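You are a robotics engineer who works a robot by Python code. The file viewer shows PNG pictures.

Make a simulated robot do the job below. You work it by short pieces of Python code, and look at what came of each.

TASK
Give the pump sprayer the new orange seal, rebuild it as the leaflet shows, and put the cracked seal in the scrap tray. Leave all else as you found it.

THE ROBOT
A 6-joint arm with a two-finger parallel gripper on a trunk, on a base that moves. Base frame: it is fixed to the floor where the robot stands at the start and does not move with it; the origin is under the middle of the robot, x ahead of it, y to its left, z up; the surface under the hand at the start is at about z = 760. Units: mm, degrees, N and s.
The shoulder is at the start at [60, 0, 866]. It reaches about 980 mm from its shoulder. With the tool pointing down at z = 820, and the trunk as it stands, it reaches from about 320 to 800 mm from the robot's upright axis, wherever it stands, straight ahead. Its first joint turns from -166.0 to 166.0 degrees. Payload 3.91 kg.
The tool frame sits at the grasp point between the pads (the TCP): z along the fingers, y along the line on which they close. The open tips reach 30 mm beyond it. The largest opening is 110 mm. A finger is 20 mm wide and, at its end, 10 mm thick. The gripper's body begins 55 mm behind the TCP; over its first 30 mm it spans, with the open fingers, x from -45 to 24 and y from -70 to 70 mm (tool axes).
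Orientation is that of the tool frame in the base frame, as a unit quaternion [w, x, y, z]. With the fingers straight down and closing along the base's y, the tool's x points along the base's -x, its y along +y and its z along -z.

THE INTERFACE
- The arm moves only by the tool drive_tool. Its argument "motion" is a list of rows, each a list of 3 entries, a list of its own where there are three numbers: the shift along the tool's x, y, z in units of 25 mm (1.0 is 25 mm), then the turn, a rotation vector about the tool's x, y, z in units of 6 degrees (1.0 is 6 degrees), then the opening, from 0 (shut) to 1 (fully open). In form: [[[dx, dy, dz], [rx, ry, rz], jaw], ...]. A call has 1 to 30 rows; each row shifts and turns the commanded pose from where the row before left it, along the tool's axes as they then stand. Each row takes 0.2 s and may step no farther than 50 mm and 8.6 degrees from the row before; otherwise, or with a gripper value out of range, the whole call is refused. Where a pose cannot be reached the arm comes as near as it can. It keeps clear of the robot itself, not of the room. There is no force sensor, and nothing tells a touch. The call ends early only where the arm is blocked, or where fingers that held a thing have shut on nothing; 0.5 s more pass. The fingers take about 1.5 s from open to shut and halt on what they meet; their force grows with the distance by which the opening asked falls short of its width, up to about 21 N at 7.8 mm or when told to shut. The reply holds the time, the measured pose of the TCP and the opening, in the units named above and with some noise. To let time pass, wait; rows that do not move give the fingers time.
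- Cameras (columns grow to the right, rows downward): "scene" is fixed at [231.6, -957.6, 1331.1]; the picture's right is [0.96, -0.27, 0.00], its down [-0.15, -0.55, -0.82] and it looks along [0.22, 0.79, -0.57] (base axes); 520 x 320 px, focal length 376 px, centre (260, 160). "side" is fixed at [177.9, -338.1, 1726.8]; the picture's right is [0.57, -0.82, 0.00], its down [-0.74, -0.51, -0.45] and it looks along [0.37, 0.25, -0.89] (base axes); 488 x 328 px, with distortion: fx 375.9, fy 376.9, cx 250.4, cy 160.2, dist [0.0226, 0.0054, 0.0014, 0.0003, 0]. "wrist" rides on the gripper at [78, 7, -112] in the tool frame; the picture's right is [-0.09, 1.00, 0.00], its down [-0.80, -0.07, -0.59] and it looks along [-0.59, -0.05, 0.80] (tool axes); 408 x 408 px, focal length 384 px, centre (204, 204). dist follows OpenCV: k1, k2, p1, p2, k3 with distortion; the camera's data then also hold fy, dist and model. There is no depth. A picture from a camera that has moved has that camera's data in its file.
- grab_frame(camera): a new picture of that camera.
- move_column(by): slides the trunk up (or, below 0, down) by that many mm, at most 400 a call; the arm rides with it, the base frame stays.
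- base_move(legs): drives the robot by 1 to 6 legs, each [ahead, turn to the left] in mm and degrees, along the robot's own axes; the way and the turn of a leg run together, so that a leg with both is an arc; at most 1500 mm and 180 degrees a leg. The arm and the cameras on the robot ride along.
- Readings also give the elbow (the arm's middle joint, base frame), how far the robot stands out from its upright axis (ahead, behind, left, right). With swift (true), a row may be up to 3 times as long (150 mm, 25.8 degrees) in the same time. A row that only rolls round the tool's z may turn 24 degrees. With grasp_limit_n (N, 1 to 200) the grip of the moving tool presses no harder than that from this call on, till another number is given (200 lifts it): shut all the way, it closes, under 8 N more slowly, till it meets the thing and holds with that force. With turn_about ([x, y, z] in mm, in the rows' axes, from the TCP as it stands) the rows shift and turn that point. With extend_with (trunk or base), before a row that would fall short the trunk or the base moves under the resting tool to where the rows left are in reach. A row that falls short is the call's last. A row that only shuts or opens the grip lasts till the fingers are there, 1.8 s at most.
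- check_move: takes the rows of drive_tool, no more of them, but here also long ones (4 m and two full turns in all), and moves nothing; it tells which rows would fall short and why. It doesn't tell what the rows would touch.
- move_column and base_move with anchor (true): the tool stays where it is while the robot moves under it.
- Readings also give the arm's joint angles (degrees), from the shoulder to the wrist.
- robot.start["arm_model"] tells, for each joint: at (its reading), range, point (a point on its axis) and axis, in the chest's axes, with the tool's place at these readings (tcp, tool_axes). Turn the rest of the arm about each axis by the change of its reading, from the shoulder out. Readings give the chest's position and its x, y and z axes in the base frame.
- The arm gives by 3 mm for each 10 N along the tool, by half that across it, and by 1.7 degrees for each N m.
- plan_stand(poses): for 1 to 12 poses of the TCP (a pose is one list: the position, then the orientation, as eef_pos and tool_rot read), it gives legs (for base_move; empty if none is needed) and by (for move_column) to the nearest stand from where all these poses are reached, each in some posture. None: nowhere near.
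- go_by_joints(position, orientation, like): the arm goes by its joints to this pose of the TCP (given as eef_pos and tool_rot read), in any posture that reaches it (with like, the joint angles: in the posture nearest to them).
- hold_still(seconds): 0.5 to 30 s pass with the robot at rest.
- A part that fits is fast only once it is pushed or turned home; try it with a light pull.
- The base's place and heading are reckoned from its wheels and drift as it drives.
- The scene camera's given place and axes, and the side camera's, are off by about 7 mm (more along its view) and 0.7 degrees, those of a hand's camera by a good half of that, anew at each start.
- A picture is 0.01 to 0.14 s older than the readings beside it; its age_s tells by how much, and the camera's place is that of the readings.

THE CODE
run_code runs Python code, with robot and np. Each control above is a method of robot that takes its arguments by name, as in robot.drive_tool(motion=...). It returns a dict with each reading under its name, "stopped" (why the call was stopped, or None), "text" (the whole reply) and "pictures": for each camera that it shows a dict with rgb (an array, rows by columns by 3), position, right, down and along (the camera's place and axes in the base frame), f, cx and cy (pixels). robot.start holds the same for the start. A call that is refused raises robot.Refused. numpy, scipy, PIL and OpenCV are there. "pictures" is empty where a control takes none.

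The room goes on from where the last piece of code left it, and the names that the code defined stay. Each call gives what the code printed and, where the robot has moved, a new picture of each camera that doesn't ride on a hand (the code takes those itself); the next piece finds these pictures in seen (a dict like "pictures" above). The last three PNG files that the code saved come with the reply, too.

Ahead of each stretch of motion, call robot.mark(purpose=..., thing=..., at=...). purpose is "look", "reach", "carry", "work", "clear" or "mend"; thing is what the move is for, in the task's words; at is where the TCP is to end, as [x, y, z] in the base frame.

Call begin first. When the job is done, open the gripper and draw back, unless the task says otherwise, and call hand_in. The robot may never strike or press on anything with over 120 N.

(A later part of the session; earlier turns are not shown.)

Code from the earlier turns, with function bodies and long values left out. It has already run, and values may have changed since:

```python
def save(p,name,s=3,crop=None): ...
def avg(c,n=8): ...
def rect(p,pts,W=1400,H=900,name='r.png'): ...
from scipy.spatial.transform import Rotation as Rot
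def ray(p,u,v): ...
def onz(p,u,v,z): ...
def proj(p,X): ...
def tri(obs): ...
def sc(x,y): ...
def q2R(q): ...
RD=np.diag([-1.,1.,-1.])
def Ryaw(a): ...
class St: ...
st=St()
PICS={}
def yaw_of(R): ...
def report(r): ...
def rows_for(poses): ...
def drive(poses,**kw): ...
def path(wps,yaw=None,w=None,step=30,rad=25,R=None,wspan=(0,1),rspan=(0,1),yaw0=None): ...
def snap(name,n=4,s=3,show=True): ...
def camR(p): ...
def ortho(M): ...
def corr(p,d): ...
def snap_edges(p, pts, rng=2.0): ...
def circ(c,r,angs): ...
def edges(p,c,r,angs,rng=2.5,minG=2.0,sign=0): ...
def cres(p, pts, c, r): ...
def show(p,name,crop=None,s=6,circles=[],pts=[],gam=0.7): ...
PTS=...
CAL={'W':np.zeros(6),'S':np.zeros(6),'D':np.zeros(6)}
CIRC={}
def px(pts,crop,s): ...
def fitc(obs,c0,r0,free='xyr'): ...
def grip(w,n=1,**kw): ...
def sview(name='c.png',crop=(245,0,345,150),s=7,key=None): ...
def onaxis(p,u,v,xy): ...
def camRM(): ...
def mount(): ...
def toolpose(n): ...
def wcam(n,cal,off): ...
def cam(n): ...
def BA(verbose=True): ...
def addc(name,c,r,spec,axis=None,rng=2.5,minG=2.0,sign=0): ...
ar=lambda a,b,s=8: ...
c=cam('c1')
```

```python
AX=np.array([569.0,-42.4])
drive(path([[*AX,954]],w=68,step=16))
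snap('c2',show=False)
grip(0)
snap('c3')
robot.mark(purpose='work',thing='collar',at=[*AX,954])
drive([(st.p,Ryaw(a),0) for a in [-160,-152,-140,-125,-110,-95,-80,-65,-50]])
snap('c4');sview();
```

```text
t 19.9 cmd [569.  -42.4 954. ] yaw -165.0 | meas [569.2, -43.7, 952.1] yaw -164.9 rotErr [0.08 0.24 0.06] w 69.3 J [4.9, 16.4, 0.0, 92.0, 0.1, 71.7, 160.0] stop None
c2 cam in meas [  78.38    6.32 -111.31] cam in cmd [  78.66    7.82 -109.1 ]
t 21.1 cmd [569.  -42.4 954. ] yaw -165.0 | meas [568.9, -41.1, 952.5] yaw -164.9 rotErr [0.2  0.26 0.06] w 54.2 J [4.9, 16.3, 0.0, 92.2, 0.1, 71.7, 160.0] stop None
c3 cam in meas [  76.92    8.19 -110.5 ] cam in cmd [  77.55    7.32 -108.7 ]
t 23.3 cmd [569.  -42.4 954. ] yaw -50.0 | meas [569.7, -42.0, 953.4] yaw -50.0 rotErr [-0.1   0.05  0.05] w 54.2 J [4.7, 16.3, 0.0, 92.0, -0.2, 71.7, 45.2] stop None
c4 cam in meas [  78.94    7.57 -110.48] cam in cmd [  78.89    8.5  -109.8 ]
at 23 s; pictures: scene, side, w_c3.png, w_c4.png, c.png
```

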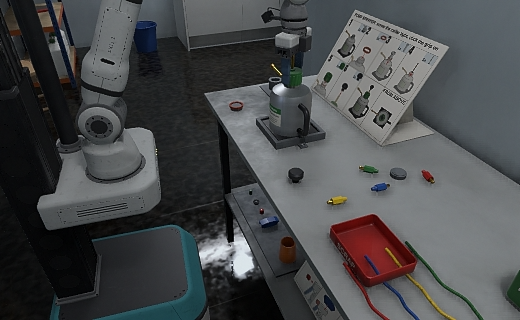

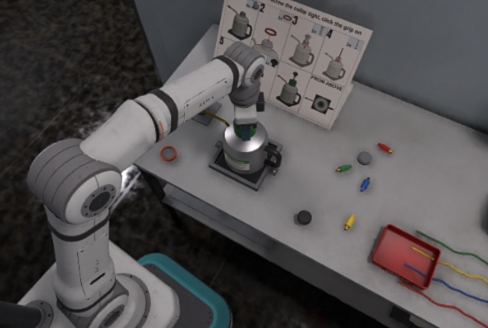

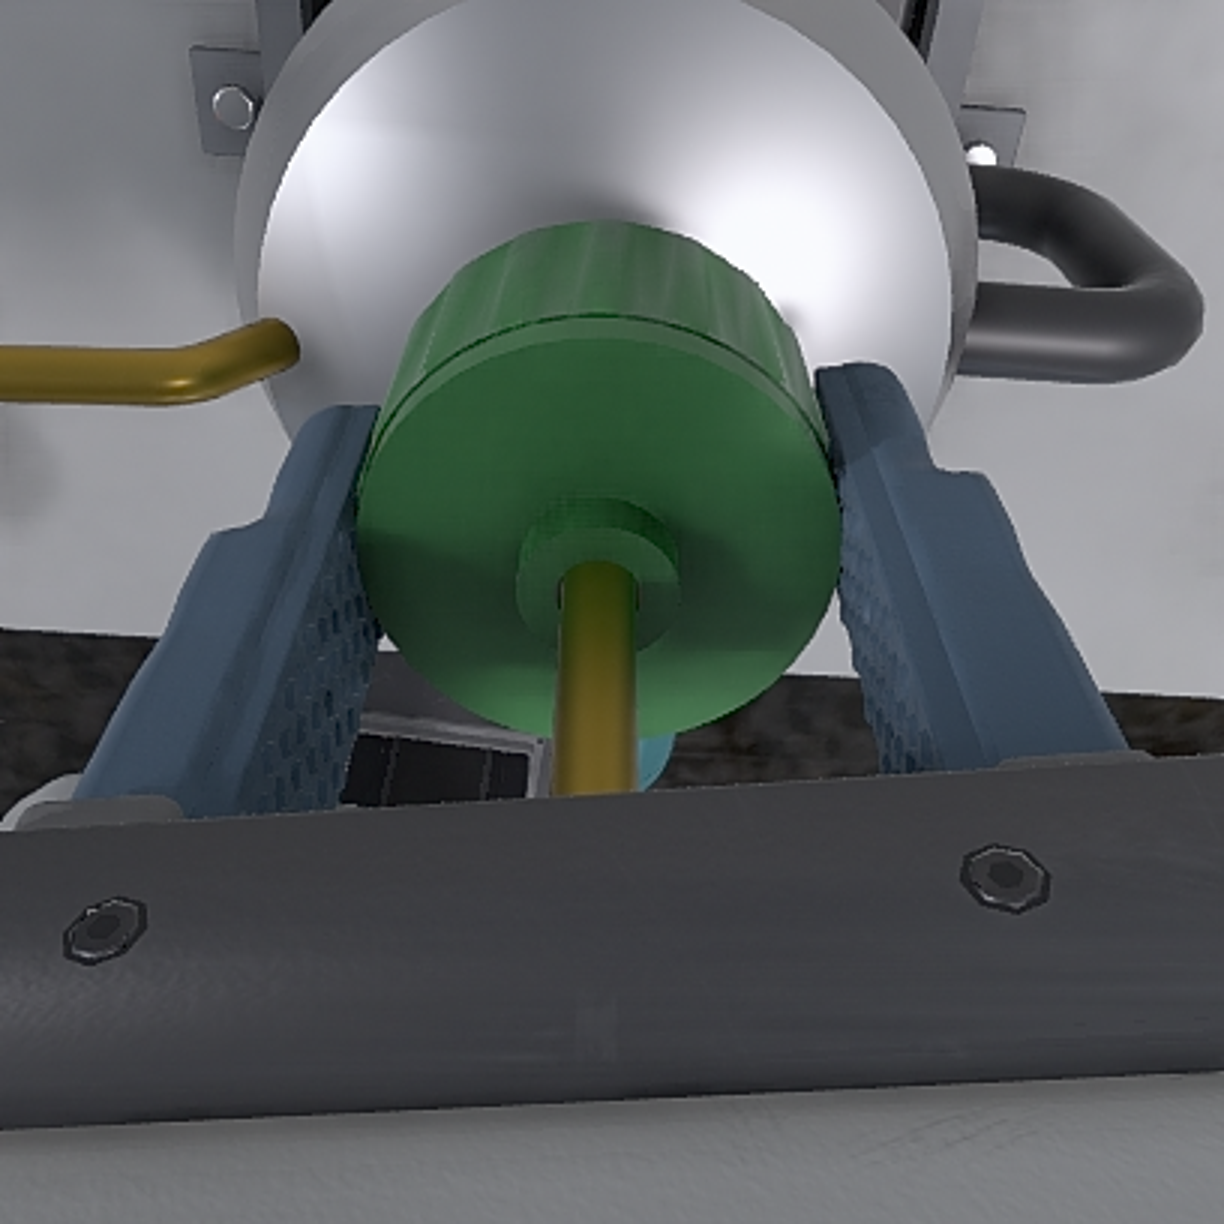

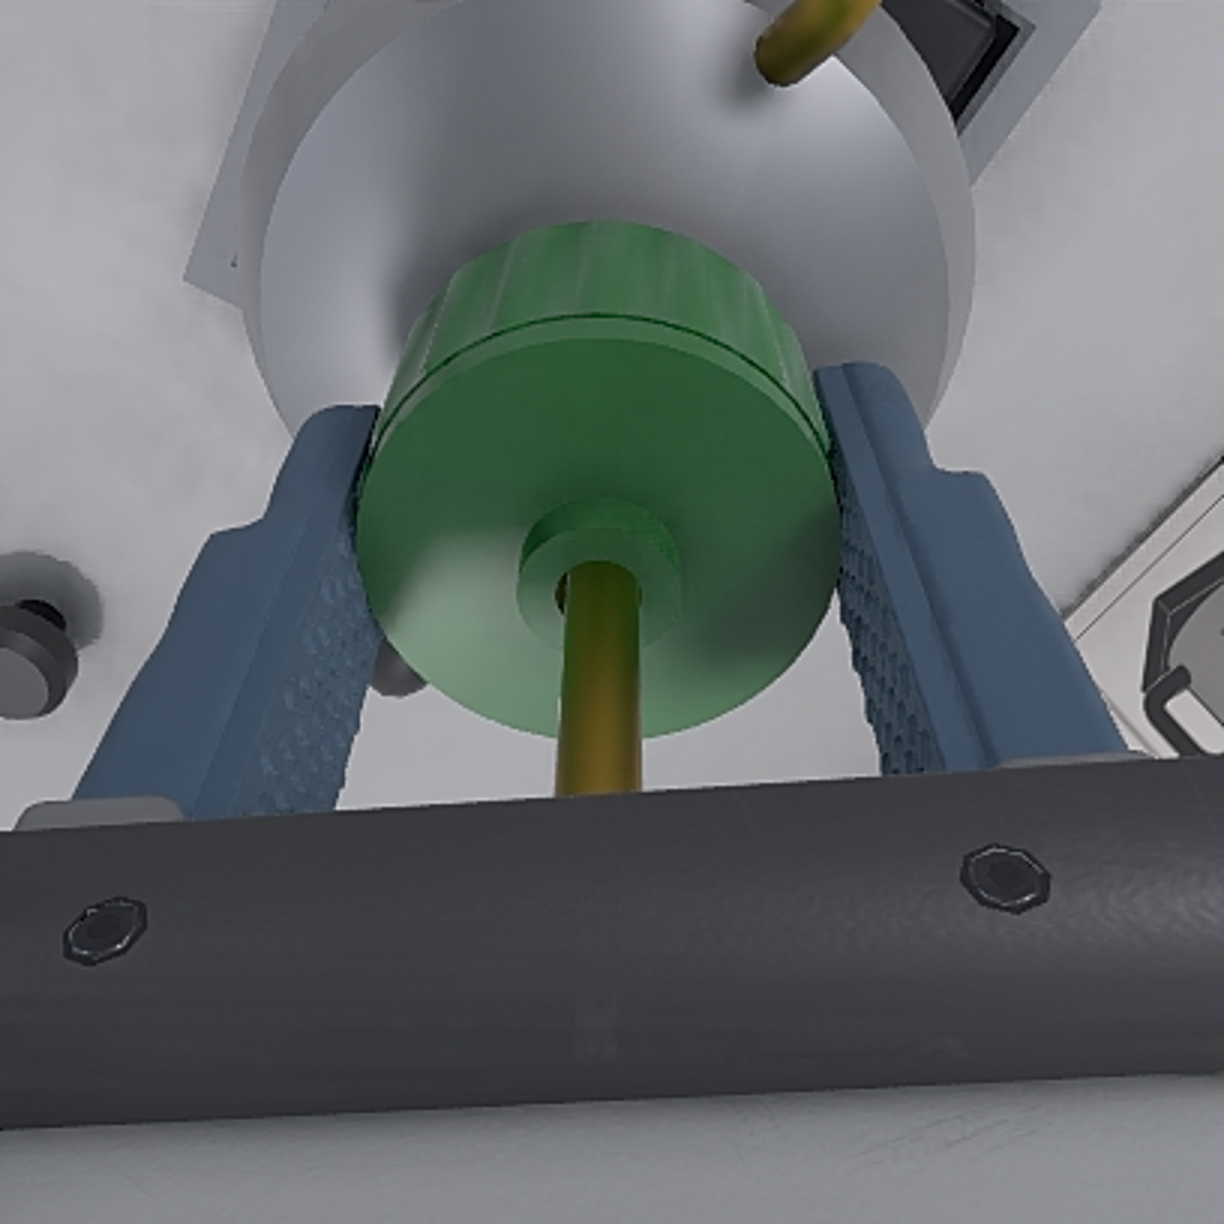

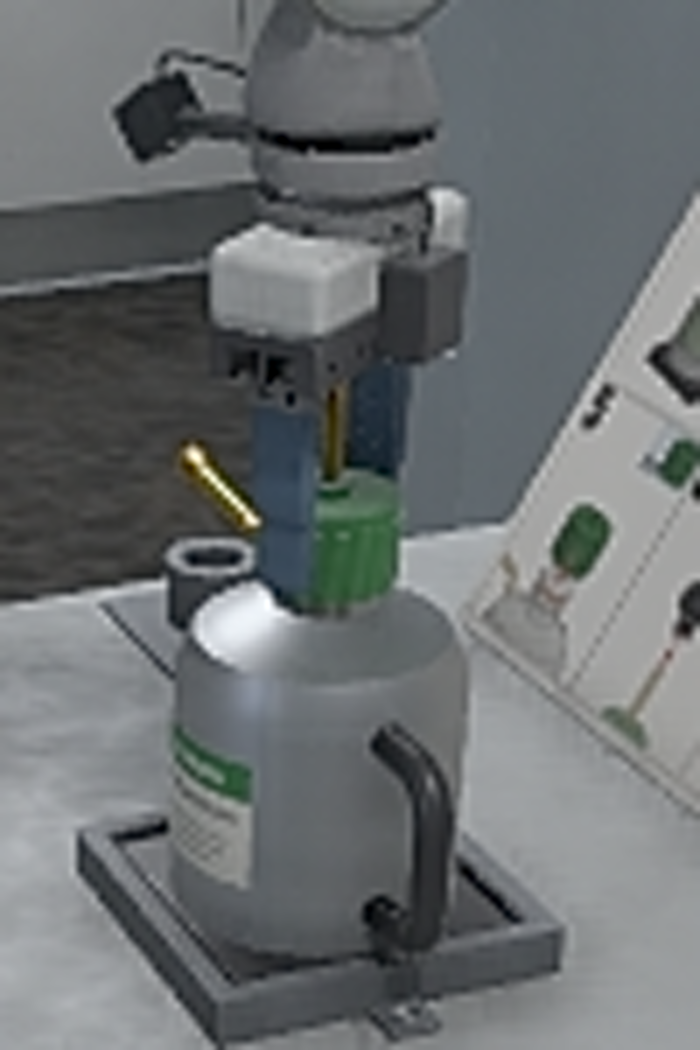

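```python
def intool(n):
    # camera in a frame whose origin is the TCP, z up, camera on the -x side
    m=corr(mount(),CAL['W']);q=dict(PICS[n]);q['f']=m['f'];q['position']=RD@m['position']
    for k in ['right','down','along']: q[k]=RD@m[k]
    return q
def efit(p,c,r,an,free='xyr',rng=3,minG=2,sign=0,ret=False):
    v=np.r_[c,r].astype(float)
    for rg in (rng,1.5):
        e=edges(p,v[:3],v[3],an,rg,minG,sign)
        for it in range(2):
            v,_=fitc([(p,e)],v[:3],v[3],free);d=np.abs(cres(p,e,v[:3],v[3]));e=e[d<max(0.35,2.5*np.median(d))]
    v,rms=fitc([(p,e)],v[:3],v[3],free)
    return (v,e) if ret else (v,rms,len(e))
def shz(n,z0): return efit(intool(n),[0,0,z0],51.87,np.r_[ar(85,150,3),ar(210,275,3)],'xyz',4)
for n in ['c2','c3','c4']: print(n,shz(n,-57.5))
ys=[-42,-28,-10,10,30,50,70,90,110,130,146,157,162]
drive([(np.r_[AX,954.3+3.2*(a+50)/212],Ryaw(a),0) for a in ys],swift=True)
snap('c5',show=False);print(shz('c5',-60.5))
drive(path([[*AX,962]],step=2.5))
snap('c6');print(shz('c6',-64));sview();
```

```text
c2 (array([  0.1 ,  -0.68, -57.74,  51.87]), 0.16, 38)
c3 (array([ -0.63,   0.16, -57.46,  51.87]), 0.15, 36)
c4 (array([ -0.66,   0.18, -59.1 ,  51.87]), 0.17, 39)
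t 26.6 cmd [569.  -42.4 957.5] yaw 162.0 | meas [569.6, -42.4, 956.4] yaw 162.2 rotErr [0.15 0.21 0.17] w 54.2 J [4.8, 16.2, 0.0, 91.8, 0.1, 72.2, -167.0] stop None
c5 cam in meas [  75.62    6.15 -110.03] cam in cmd [  76.67    5.89 -108.6 ]
(array([ -0.64,   0.13, -61.16,  51.87]), 0.14, 40)
t 27.5 cmd [569.  -42.4 962. ] yaw 162.0 | meas [570.6, -42.4, 957.9] yaw 162.1 rotErr [0.26 0.19 0.05] w 54.2 J [4.8, 16.1, 0.0, 91.5, 0.2, 72.5, -167.0] stop None
c6 cam in meas [  77.26    6.72 -109.78] cam in cmd [  79.29    6.52 -105.3 ]
(array([ -0.62,   0.12, -61.27,  51.87]), 0.14, 40)
at 27 s; pictures: scene, side, w_c6.png, c.png
```

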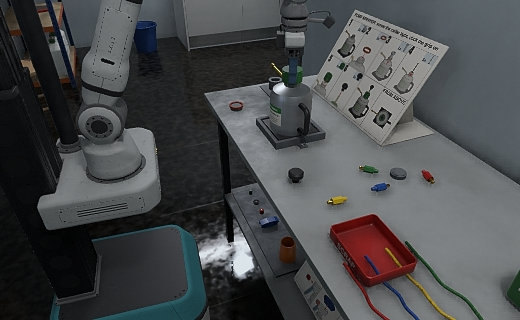

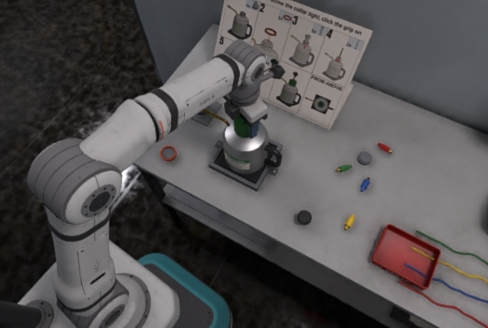

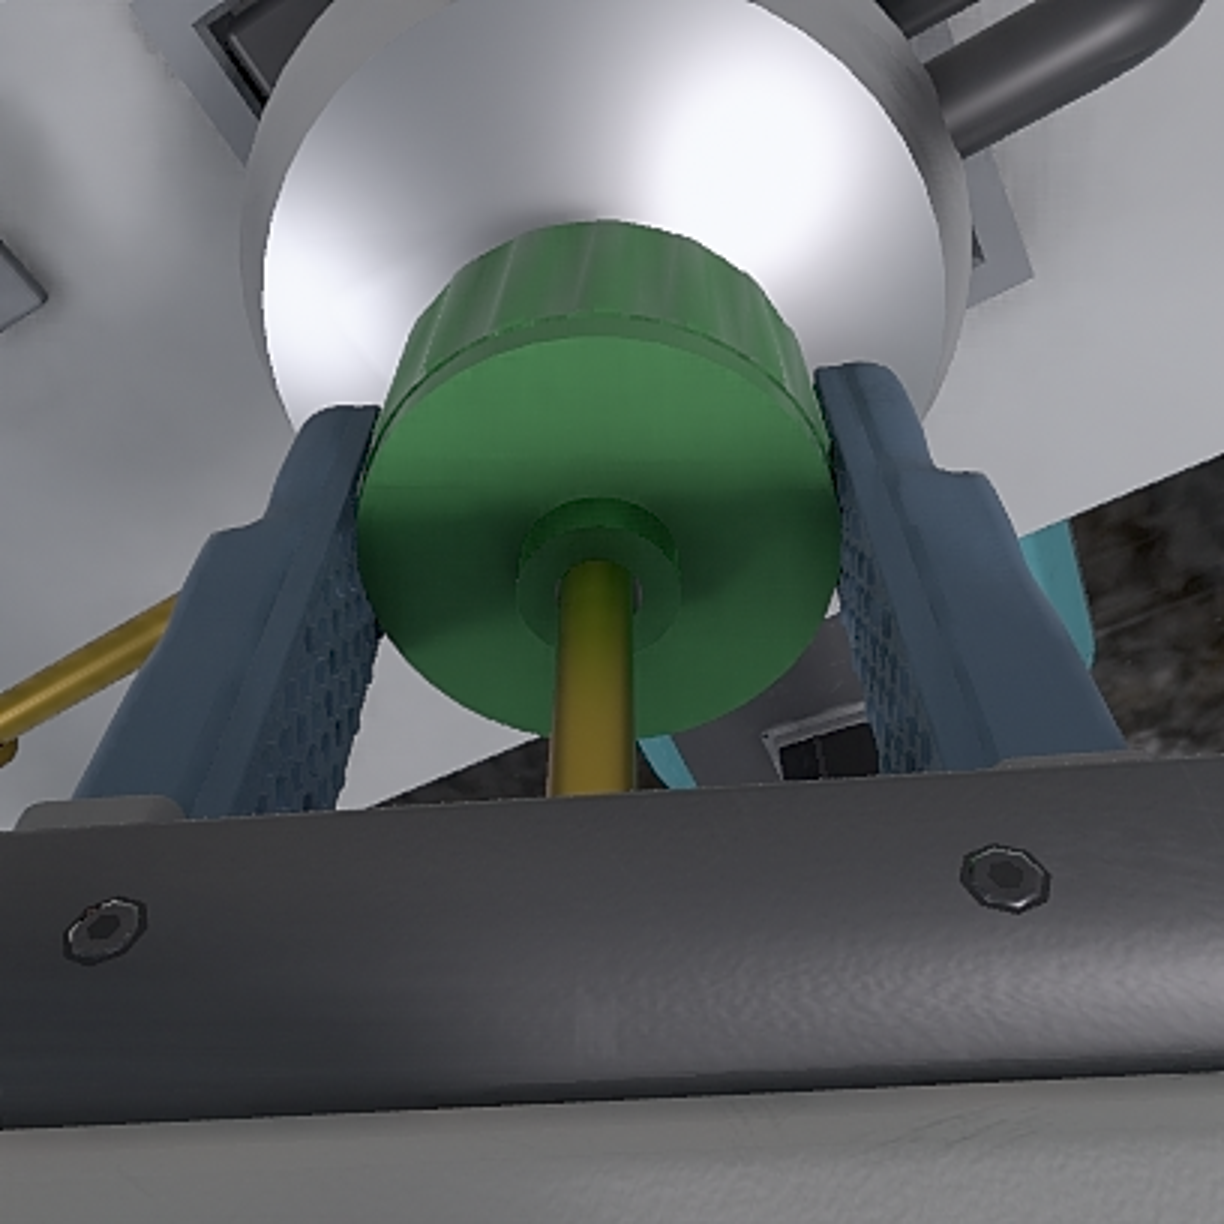

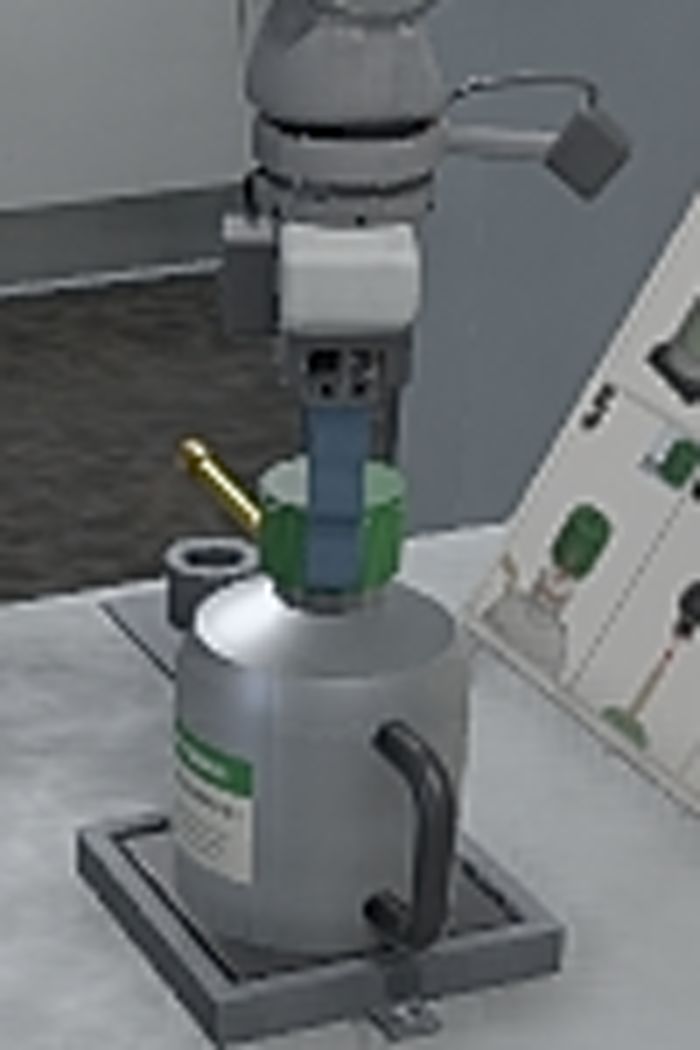

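```python
def rollseq(a0,a1,mx=23):
    n=int(np.ceil(abs(a1-a0)/mx))+2
    v=np.ones(n);v[0]=v[-1]=0.35;v[1]=v[-2]=0.7
    return a0+(a1-a0)*np.cumsum(v)/v.sum()
p=np.r_[AX,957.3]
drive([(np.r_[AX,959],st.R,0),(p,st.R,0),(p,st.R,66/110)])
snap('c7',show=False);print(shz('c7',-61))
drive([(p,Ryaw(a),66/110) for a in rollseq(162,-150)])
snap('c8',show=False);print(shz('c8',-61))
for n in ['c2','c7','c8']:
    a=yaw_of(PICS[n]['cmd_R']);print(n,efit(cam(n),[*AX,895.7],51.87,a+np.r_[ar(85,150,3),ar(210,275,3)],'xyz',4))
```

```text
t 28.4 cmd [569.  -42.4 957.3] yaw 162.0 | meas [569.6, -42.4, 958.0] yaw 162.2 rotErr [-0.02 -0.11  0.17] w 66.4 J [4.8, 16.0, 0.0, 91.9, 0.1, 72.1, -166.9] stop None
c7 cam in meas [  77.39    7.39 -108.05] cam in cmd [  77.77    7.01 -108.9 ]
(array([ -1.19,   0.2 , -62.45,  51.87]), 0.16, 42)
t 32.2 cmd [569.  -42.4 957.3] yaw -150.0 | meas [569.9, -42.5, 956.1] yaw -149.9 rotErr [0.   0.   0.13] w 66.4 J [4.8, 16.2, 0.0, 91.6, -0.1, 72.3, 145.1] stop None
c8 cam in meas [  77.88    6.46 -110.6 ] cam in cmd [  78.62    6.82 -109.4 ]
(array([ -0.64,   0.39, -62.15,  51.87]), 0.16, 40)
c2 (array([568.65, -42.25, 895.24,  51.87]), 0.16, 37)
c7 (array([570.25, -42.75, 894.53,  51.87]), 0.16, 42)
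c8 (array([569.91, -42.28, 894.48,  51.87]), 0.15, 40)
at 32 s; pictures: scene, side
```

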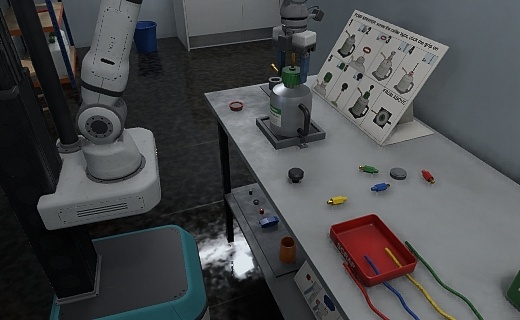

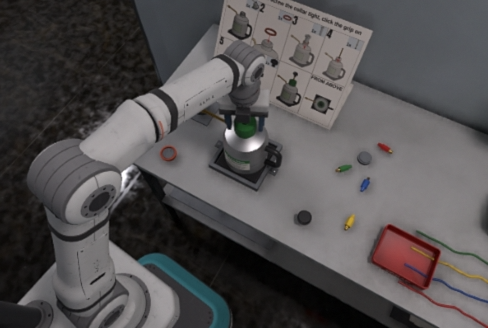

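```python
grip(0)
snap('c9',show=False);print(shz('c9',-62))
AX=np.array([569.5,-42.4])
drive([(np.r_[AX,957.3+2.5*min(1,(a+150)/40)+4*(a+150)/360],Ryaw(a),0) for a in rollseq(-150,0,20)],swift=True)
snap('c10');print(shz('c10',-65));sview();
```

```text
t 33.2 cmd [569.  -42.4 957.3] yaw -150.0 | meas [569.6, -42.6, 956.0] yaw -150.0 rotErr [0.   0.   0.02] w 54.4 J [4.8, 16.1, 0.0, 91.7, -0.1, 72.2, 145.3] stop None
c9 cam in meas [  77.84    6.4  -110.6 ] cam in cmd [  78.26    6.85 -109.3 ]
(array([ -1.  ,   0.01, -61.98,  51.87]), 0.14, 36)
t 35.6 cmd [569.5  -42.4  961.47] yaw 0.0 | meas [571.1, -41.7, 956.9] yaw 0.1 rotErr [ 0.11 -0.23  0.11] w 54.4 J [4.8, 15.9, 0.0, 91.7, 0.1, 72.2, -4.9] stop None
c10 cam in meas [  79.74    5.99 -113.01] cam in cmd [  78.6     6.3  -108.13]
(array([ -1.01,   0.02, -63.7 ,  51.87]), 0.15, 40)
at 36 s; pictures: scene, side, w_c10.png, c.png
```

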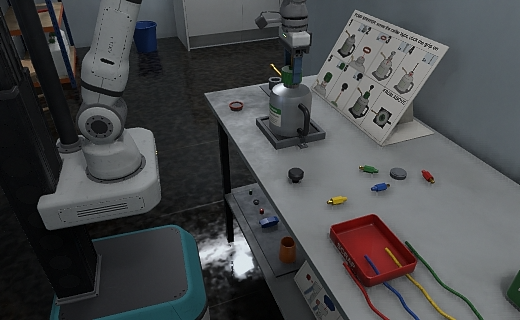

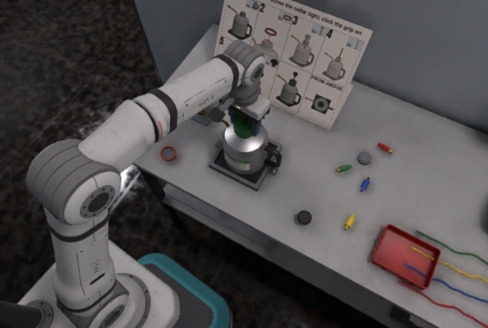

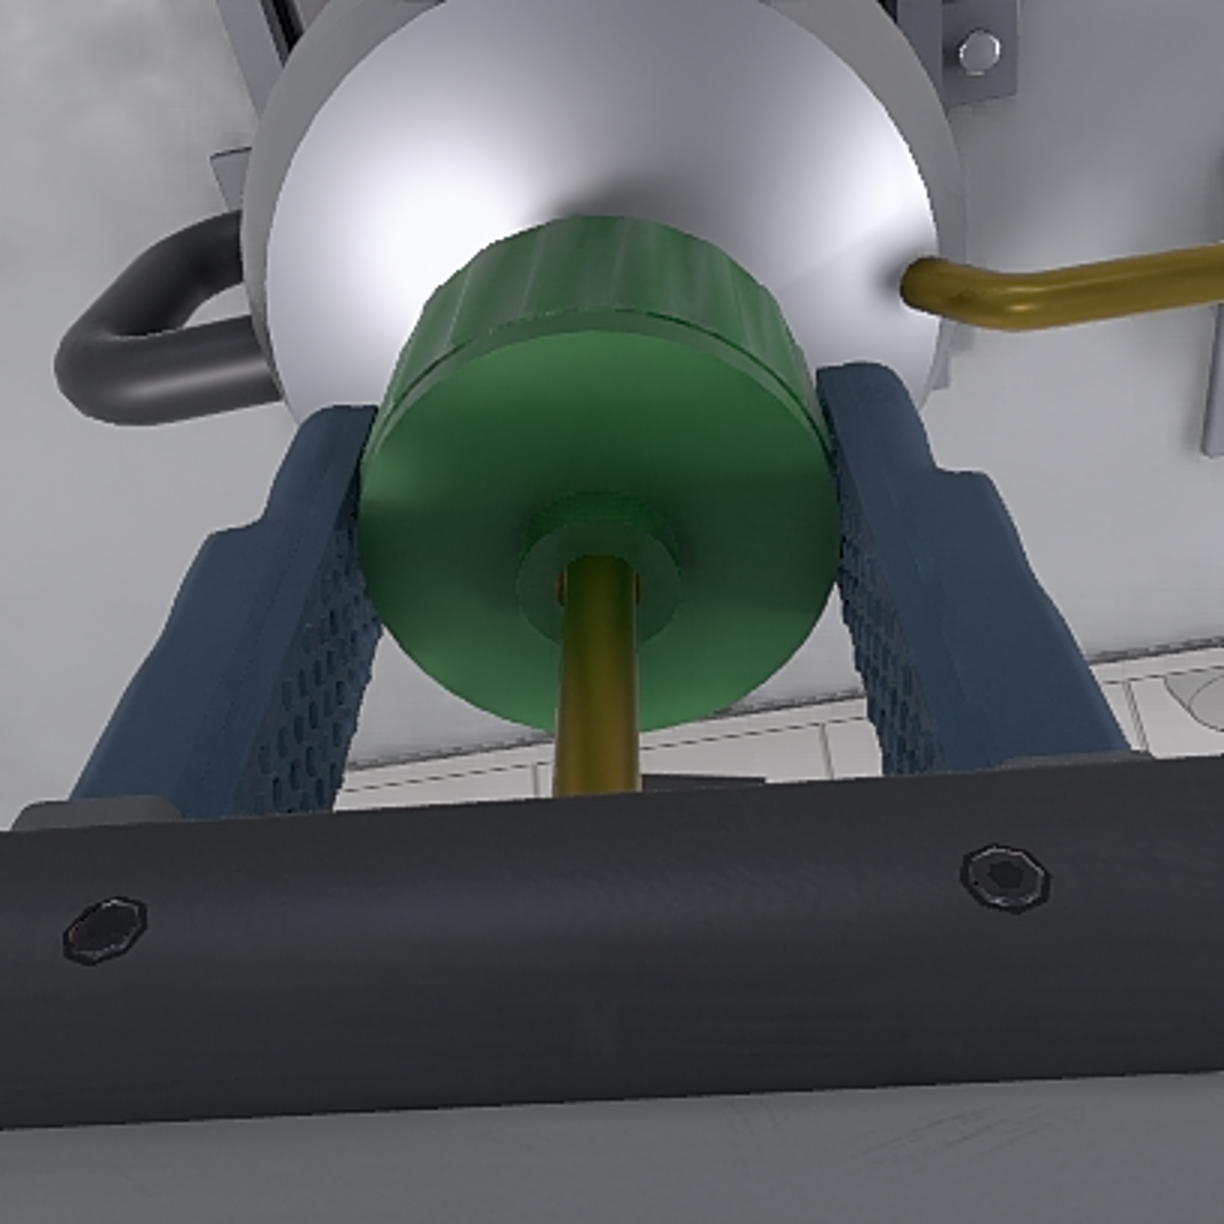

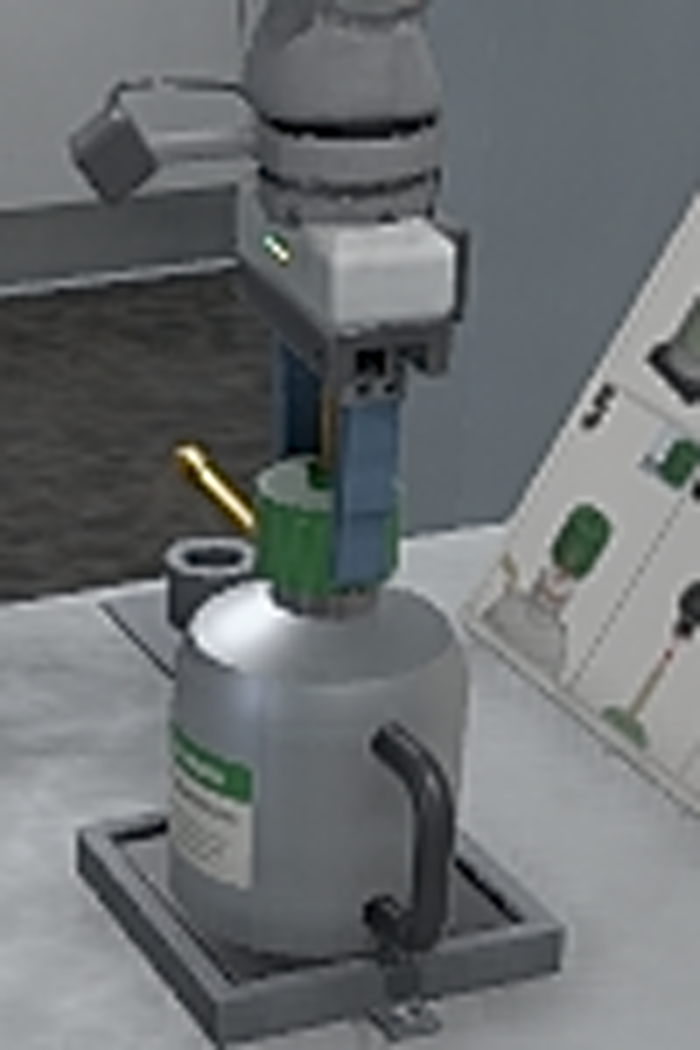

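```python
zf=lambda a:957.3+2.5+4*(a+150)/360
drive([(np.r_[AX,zf(a)],Ryaw(a),0) for a in rollseq(0,80,20)],swift=True)
snap('c11',show=False);v=shz('c11',-66);print(v)
if v[0][2]>-65.6:
    drive([(np.r_[AX,zf(a)],Ryaw(a),0) for a in rollseq(80,163,20)],swift=True)
    snap('c12',show=False);v=shz('c12',-66.5);print(v)
snap('c13');sview();
```

```text
t 37.1 cmd [569.5  -42.4  962.36] yaw 80.0 | meas [570.1, -41.9, 959.1] yaw 79.9 rotErr [ 0.25  0.06 -0.07] w 54.4 J [4.9, 16.1, 0.0, 91.3, 0.3, 72.7, -84.9] stop None
c11 cam in meas [  79.48    7.64 -111.11] cam in cmd [  79.33    7.03 -107.54]
(array([ -0.99,   0.01, -64.43,  51.87]), 0.16, 35)
t 39.0 cmd [569.5  -42.4  963.28] yaw 163.0 | meas [569.8, -42.8, 960.0] yaw 163.1 rotErr [-0.08  0.24  0.09] w 54.4 J [4.7, 16.1, 0.0, 91.2, 0.0, 72.8, -167.8] stop None
c12 cam in meas [  78.3     6.15 -111.47] cam in cmd [  79.12    6.03 -107.92]
(array([ -0.99,   0.02, -65.35,  51.87]), 0.15, 40)
c13 cam in meas [  78.3     6.15 -111.47] cam in cmd [  79.12    6.03 -107.92]
at 39 s; pictures: scene, side, w_c13.png, c.png
```

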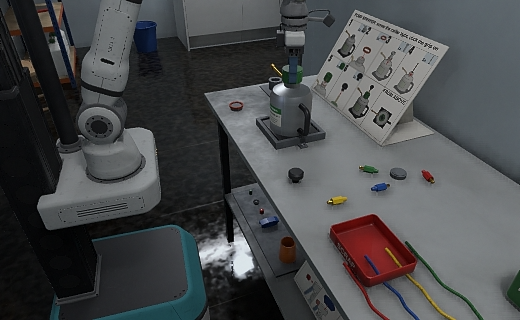

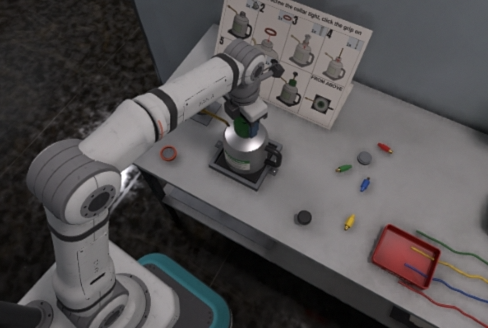

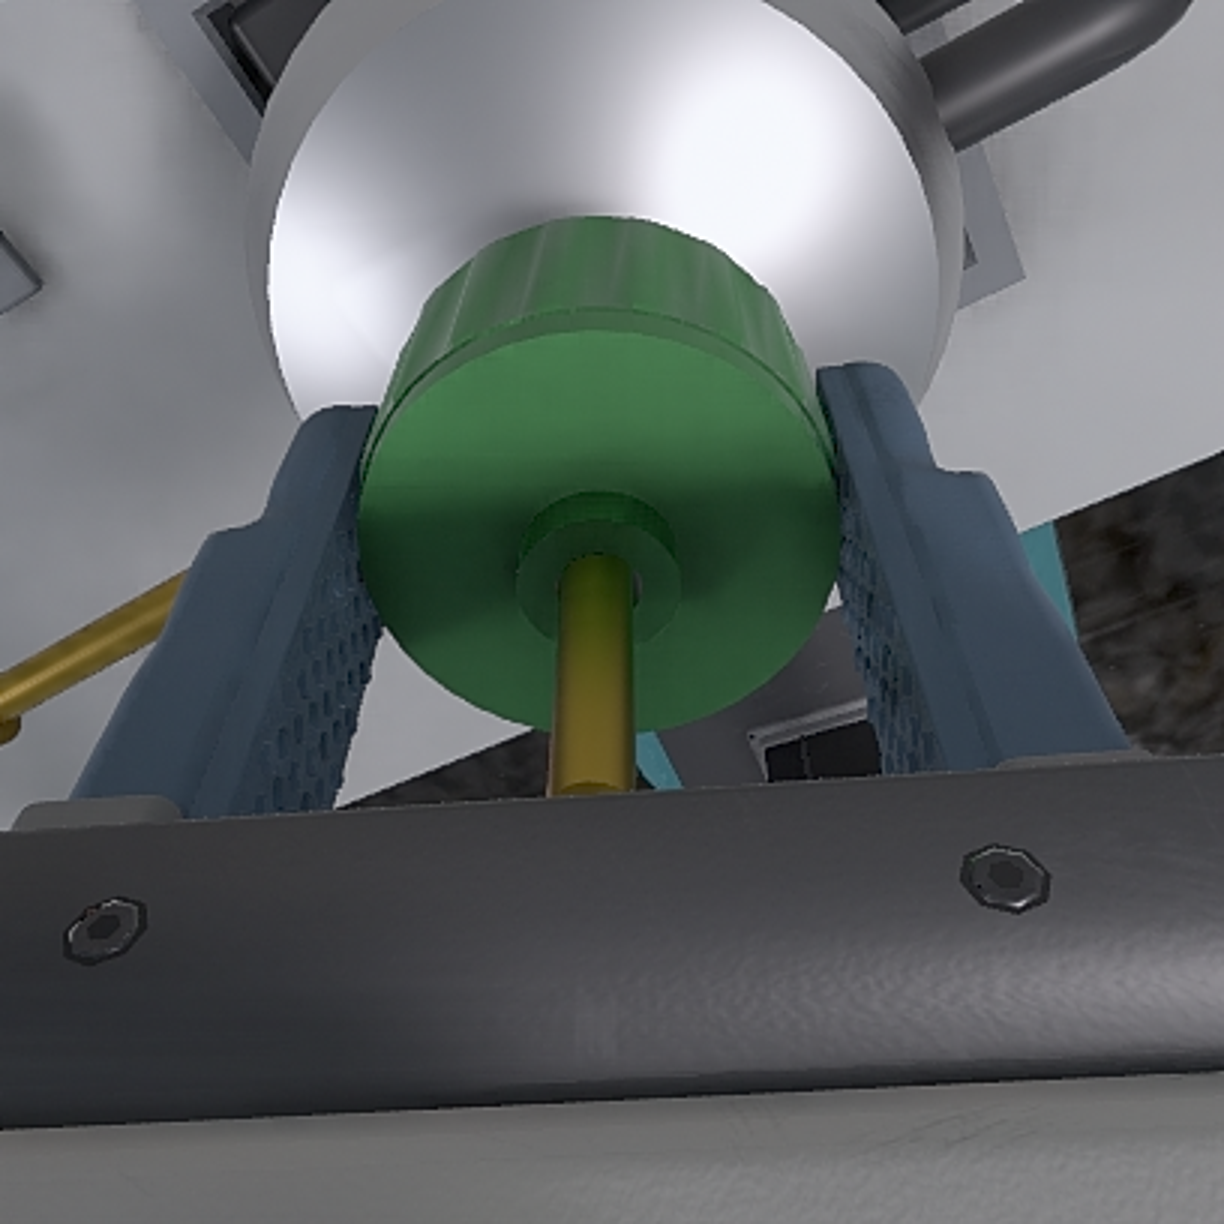

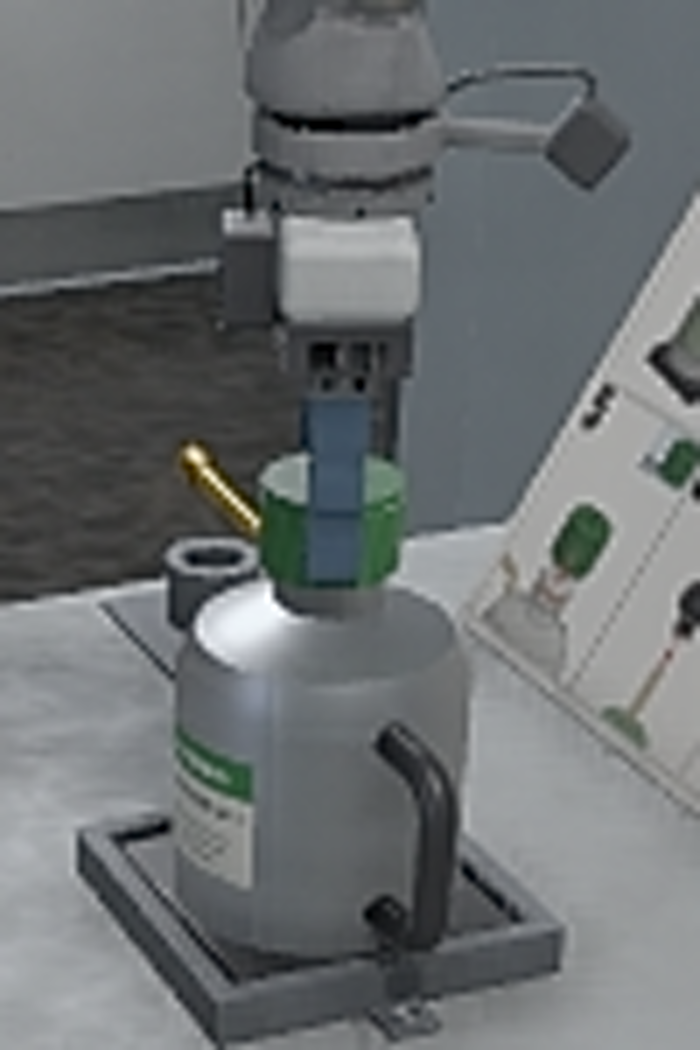

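```python
p=np.r_[AX,960.8]
drive([(p,st.R,0),(p,st.R,66/110)]+[(p,Ryaw(a),66/110) for a in rollseq(163,-130)])
snap('c14',show=False);v=shz('c14',-65.5);print(v)
print(efit(cam('c14'),[*AX,895.7],51.87,-130+np.r_[ar(85,150,3),ar(210,275,3)],'xyz',4))
d=Rot.from_euler('z',-130,degrees=True).apply([v[0][0],v[0][1],0]);print(d)
AX=AX+np.clip(d[:2],-1.5,1.5)*0.8
drive([(np.r_[AX,960.8],st.R,60/110),(np.r_[AX,960.8],st.R,0)])
snap('c15',show=False);v0=shz('c15',-65.5);print(v0)
zf=lambda a:960.8+2.2*min(1,(a+130)/40)+4*(a+130)/360
drive([(np.r_[AX,zf(a)],Ryaw(a),0) for a in rollseq(-130,-10,20)],swift=True)
snap('c16');v=shz('c16',-68);print(v);sview();
```

```text
t 42.9 cmd [569.5 -42.4 960.8] yaw -130.0 | meas [570.2, -43.2, 960.2] yaw -130.4 rotErr [ 0.21  0.1  -0.35] w 65.7 J [4.8, 16.2, 0.0, 91.1, 0.1, 72.9, 125.5] stop None
c14 cam in meas [  77.06    6.06 -110.79] cam in cmd [  76.67    7.99 -110.3 ]
(array([ -0.27,   0.27, -65.73,  51.87]), 0.14, 36)
(array([569.59, -42.82, 894.83,  51.87]), 0.14, 37)
[0.38 0.03 0.  ]
t 44.2 cmd [569.81 -42.37 960.8 ] yaw -130.0 | meas [570.5, -42.6, 960.8] yaw -130.2 rotErr [ 0.06  0.15 -0.2 ] w 55.2 J [4.8, 16.2, 0.0, 91.1, 0.1, 72.9, 125.3] stop None
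c15 cam in meas [  77.62    6.16 -109.59] cam in cmd [  77.98    7.41 -109.5 ]
(array([ -0.11,   0.21, -65.51,  51.87]), 0.15, 36)
t 46.3 cmd [569.81 -42.37 964.33] yaw -10.0 | meas [570.0, -41.7, 963.2] yaw -9.9 rotErr [-0.24 -0.09  0.13] w 55.2 J [4.7, 15.9, 0.0, 91.0, -0.1, 72.9, 5.2] stop None
c16 cam in meas [  79.16    5.65 -111.41] cam in cmd [  79.36    6.59 -110.07]
(array([  0.48,  -0.21, -69.21,  51.87]), 0.14, 37)
at 46 s; pictures: scene, side, w_c16.png, c.png
```

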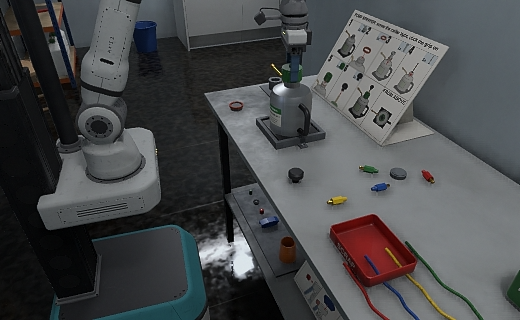

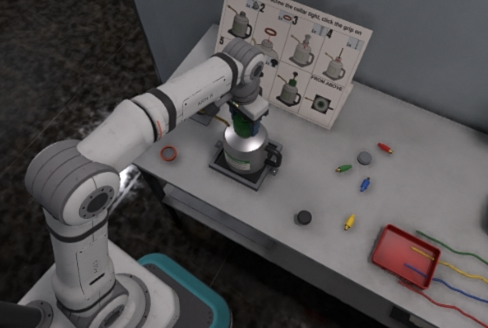

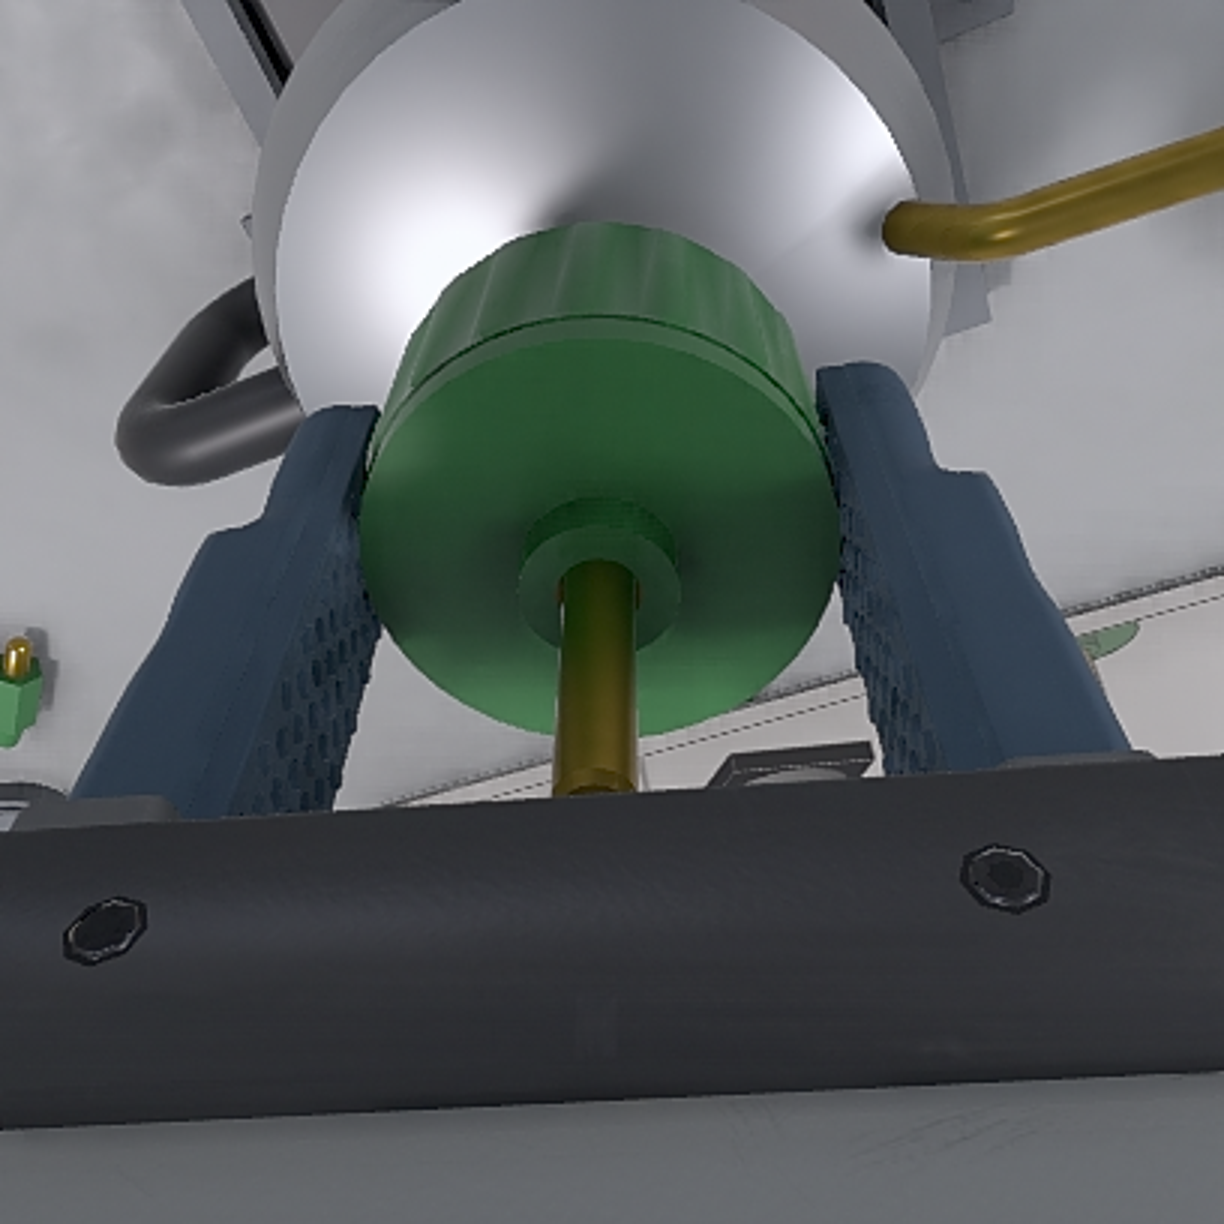

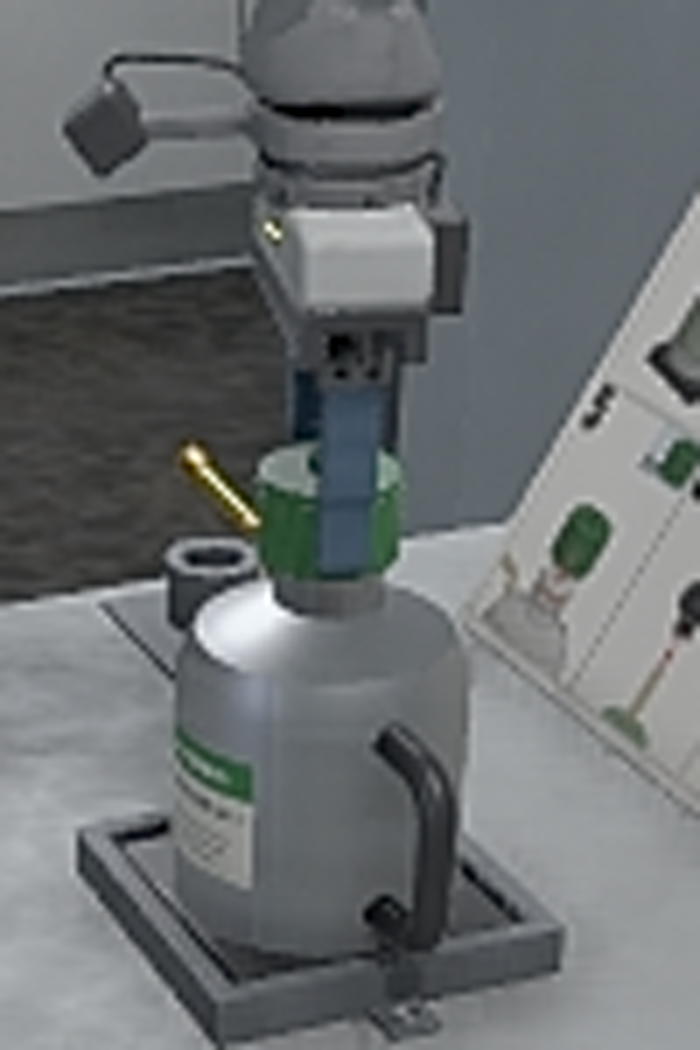

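```python
robot.mark(purpose='carry',thing='collar',at=[605,-255,797])
drive(path([[570.1,-42.6,1052]],step=9))
snap('c17');sview(key='Sc17',crop=(265,10,325,110),s=11);
PICS['Dc17']=avg('side',6);show(cam('Dc17'),'c2.png',(205,80,285,170),11)
```

```text
t 49.3 cmd [ 570.1  -42.6 1052. ] yaw -10.0 | meas [570.4, -41.4, 1053.1] yaw -10.0 rotErr [-0.24 -0.09  0.02] w 55.2 J [4.7, 14.9, 0.0, 78.7, -0.1, 86.2, 5.3] stop None
c17 cam in meas [  79.75    6.51 -110.61] cam in cmd [  79.93    8.14 -111.5 ]
at 49 s; pictures: scene, side, w_c17.png, c.png, c2.png
```

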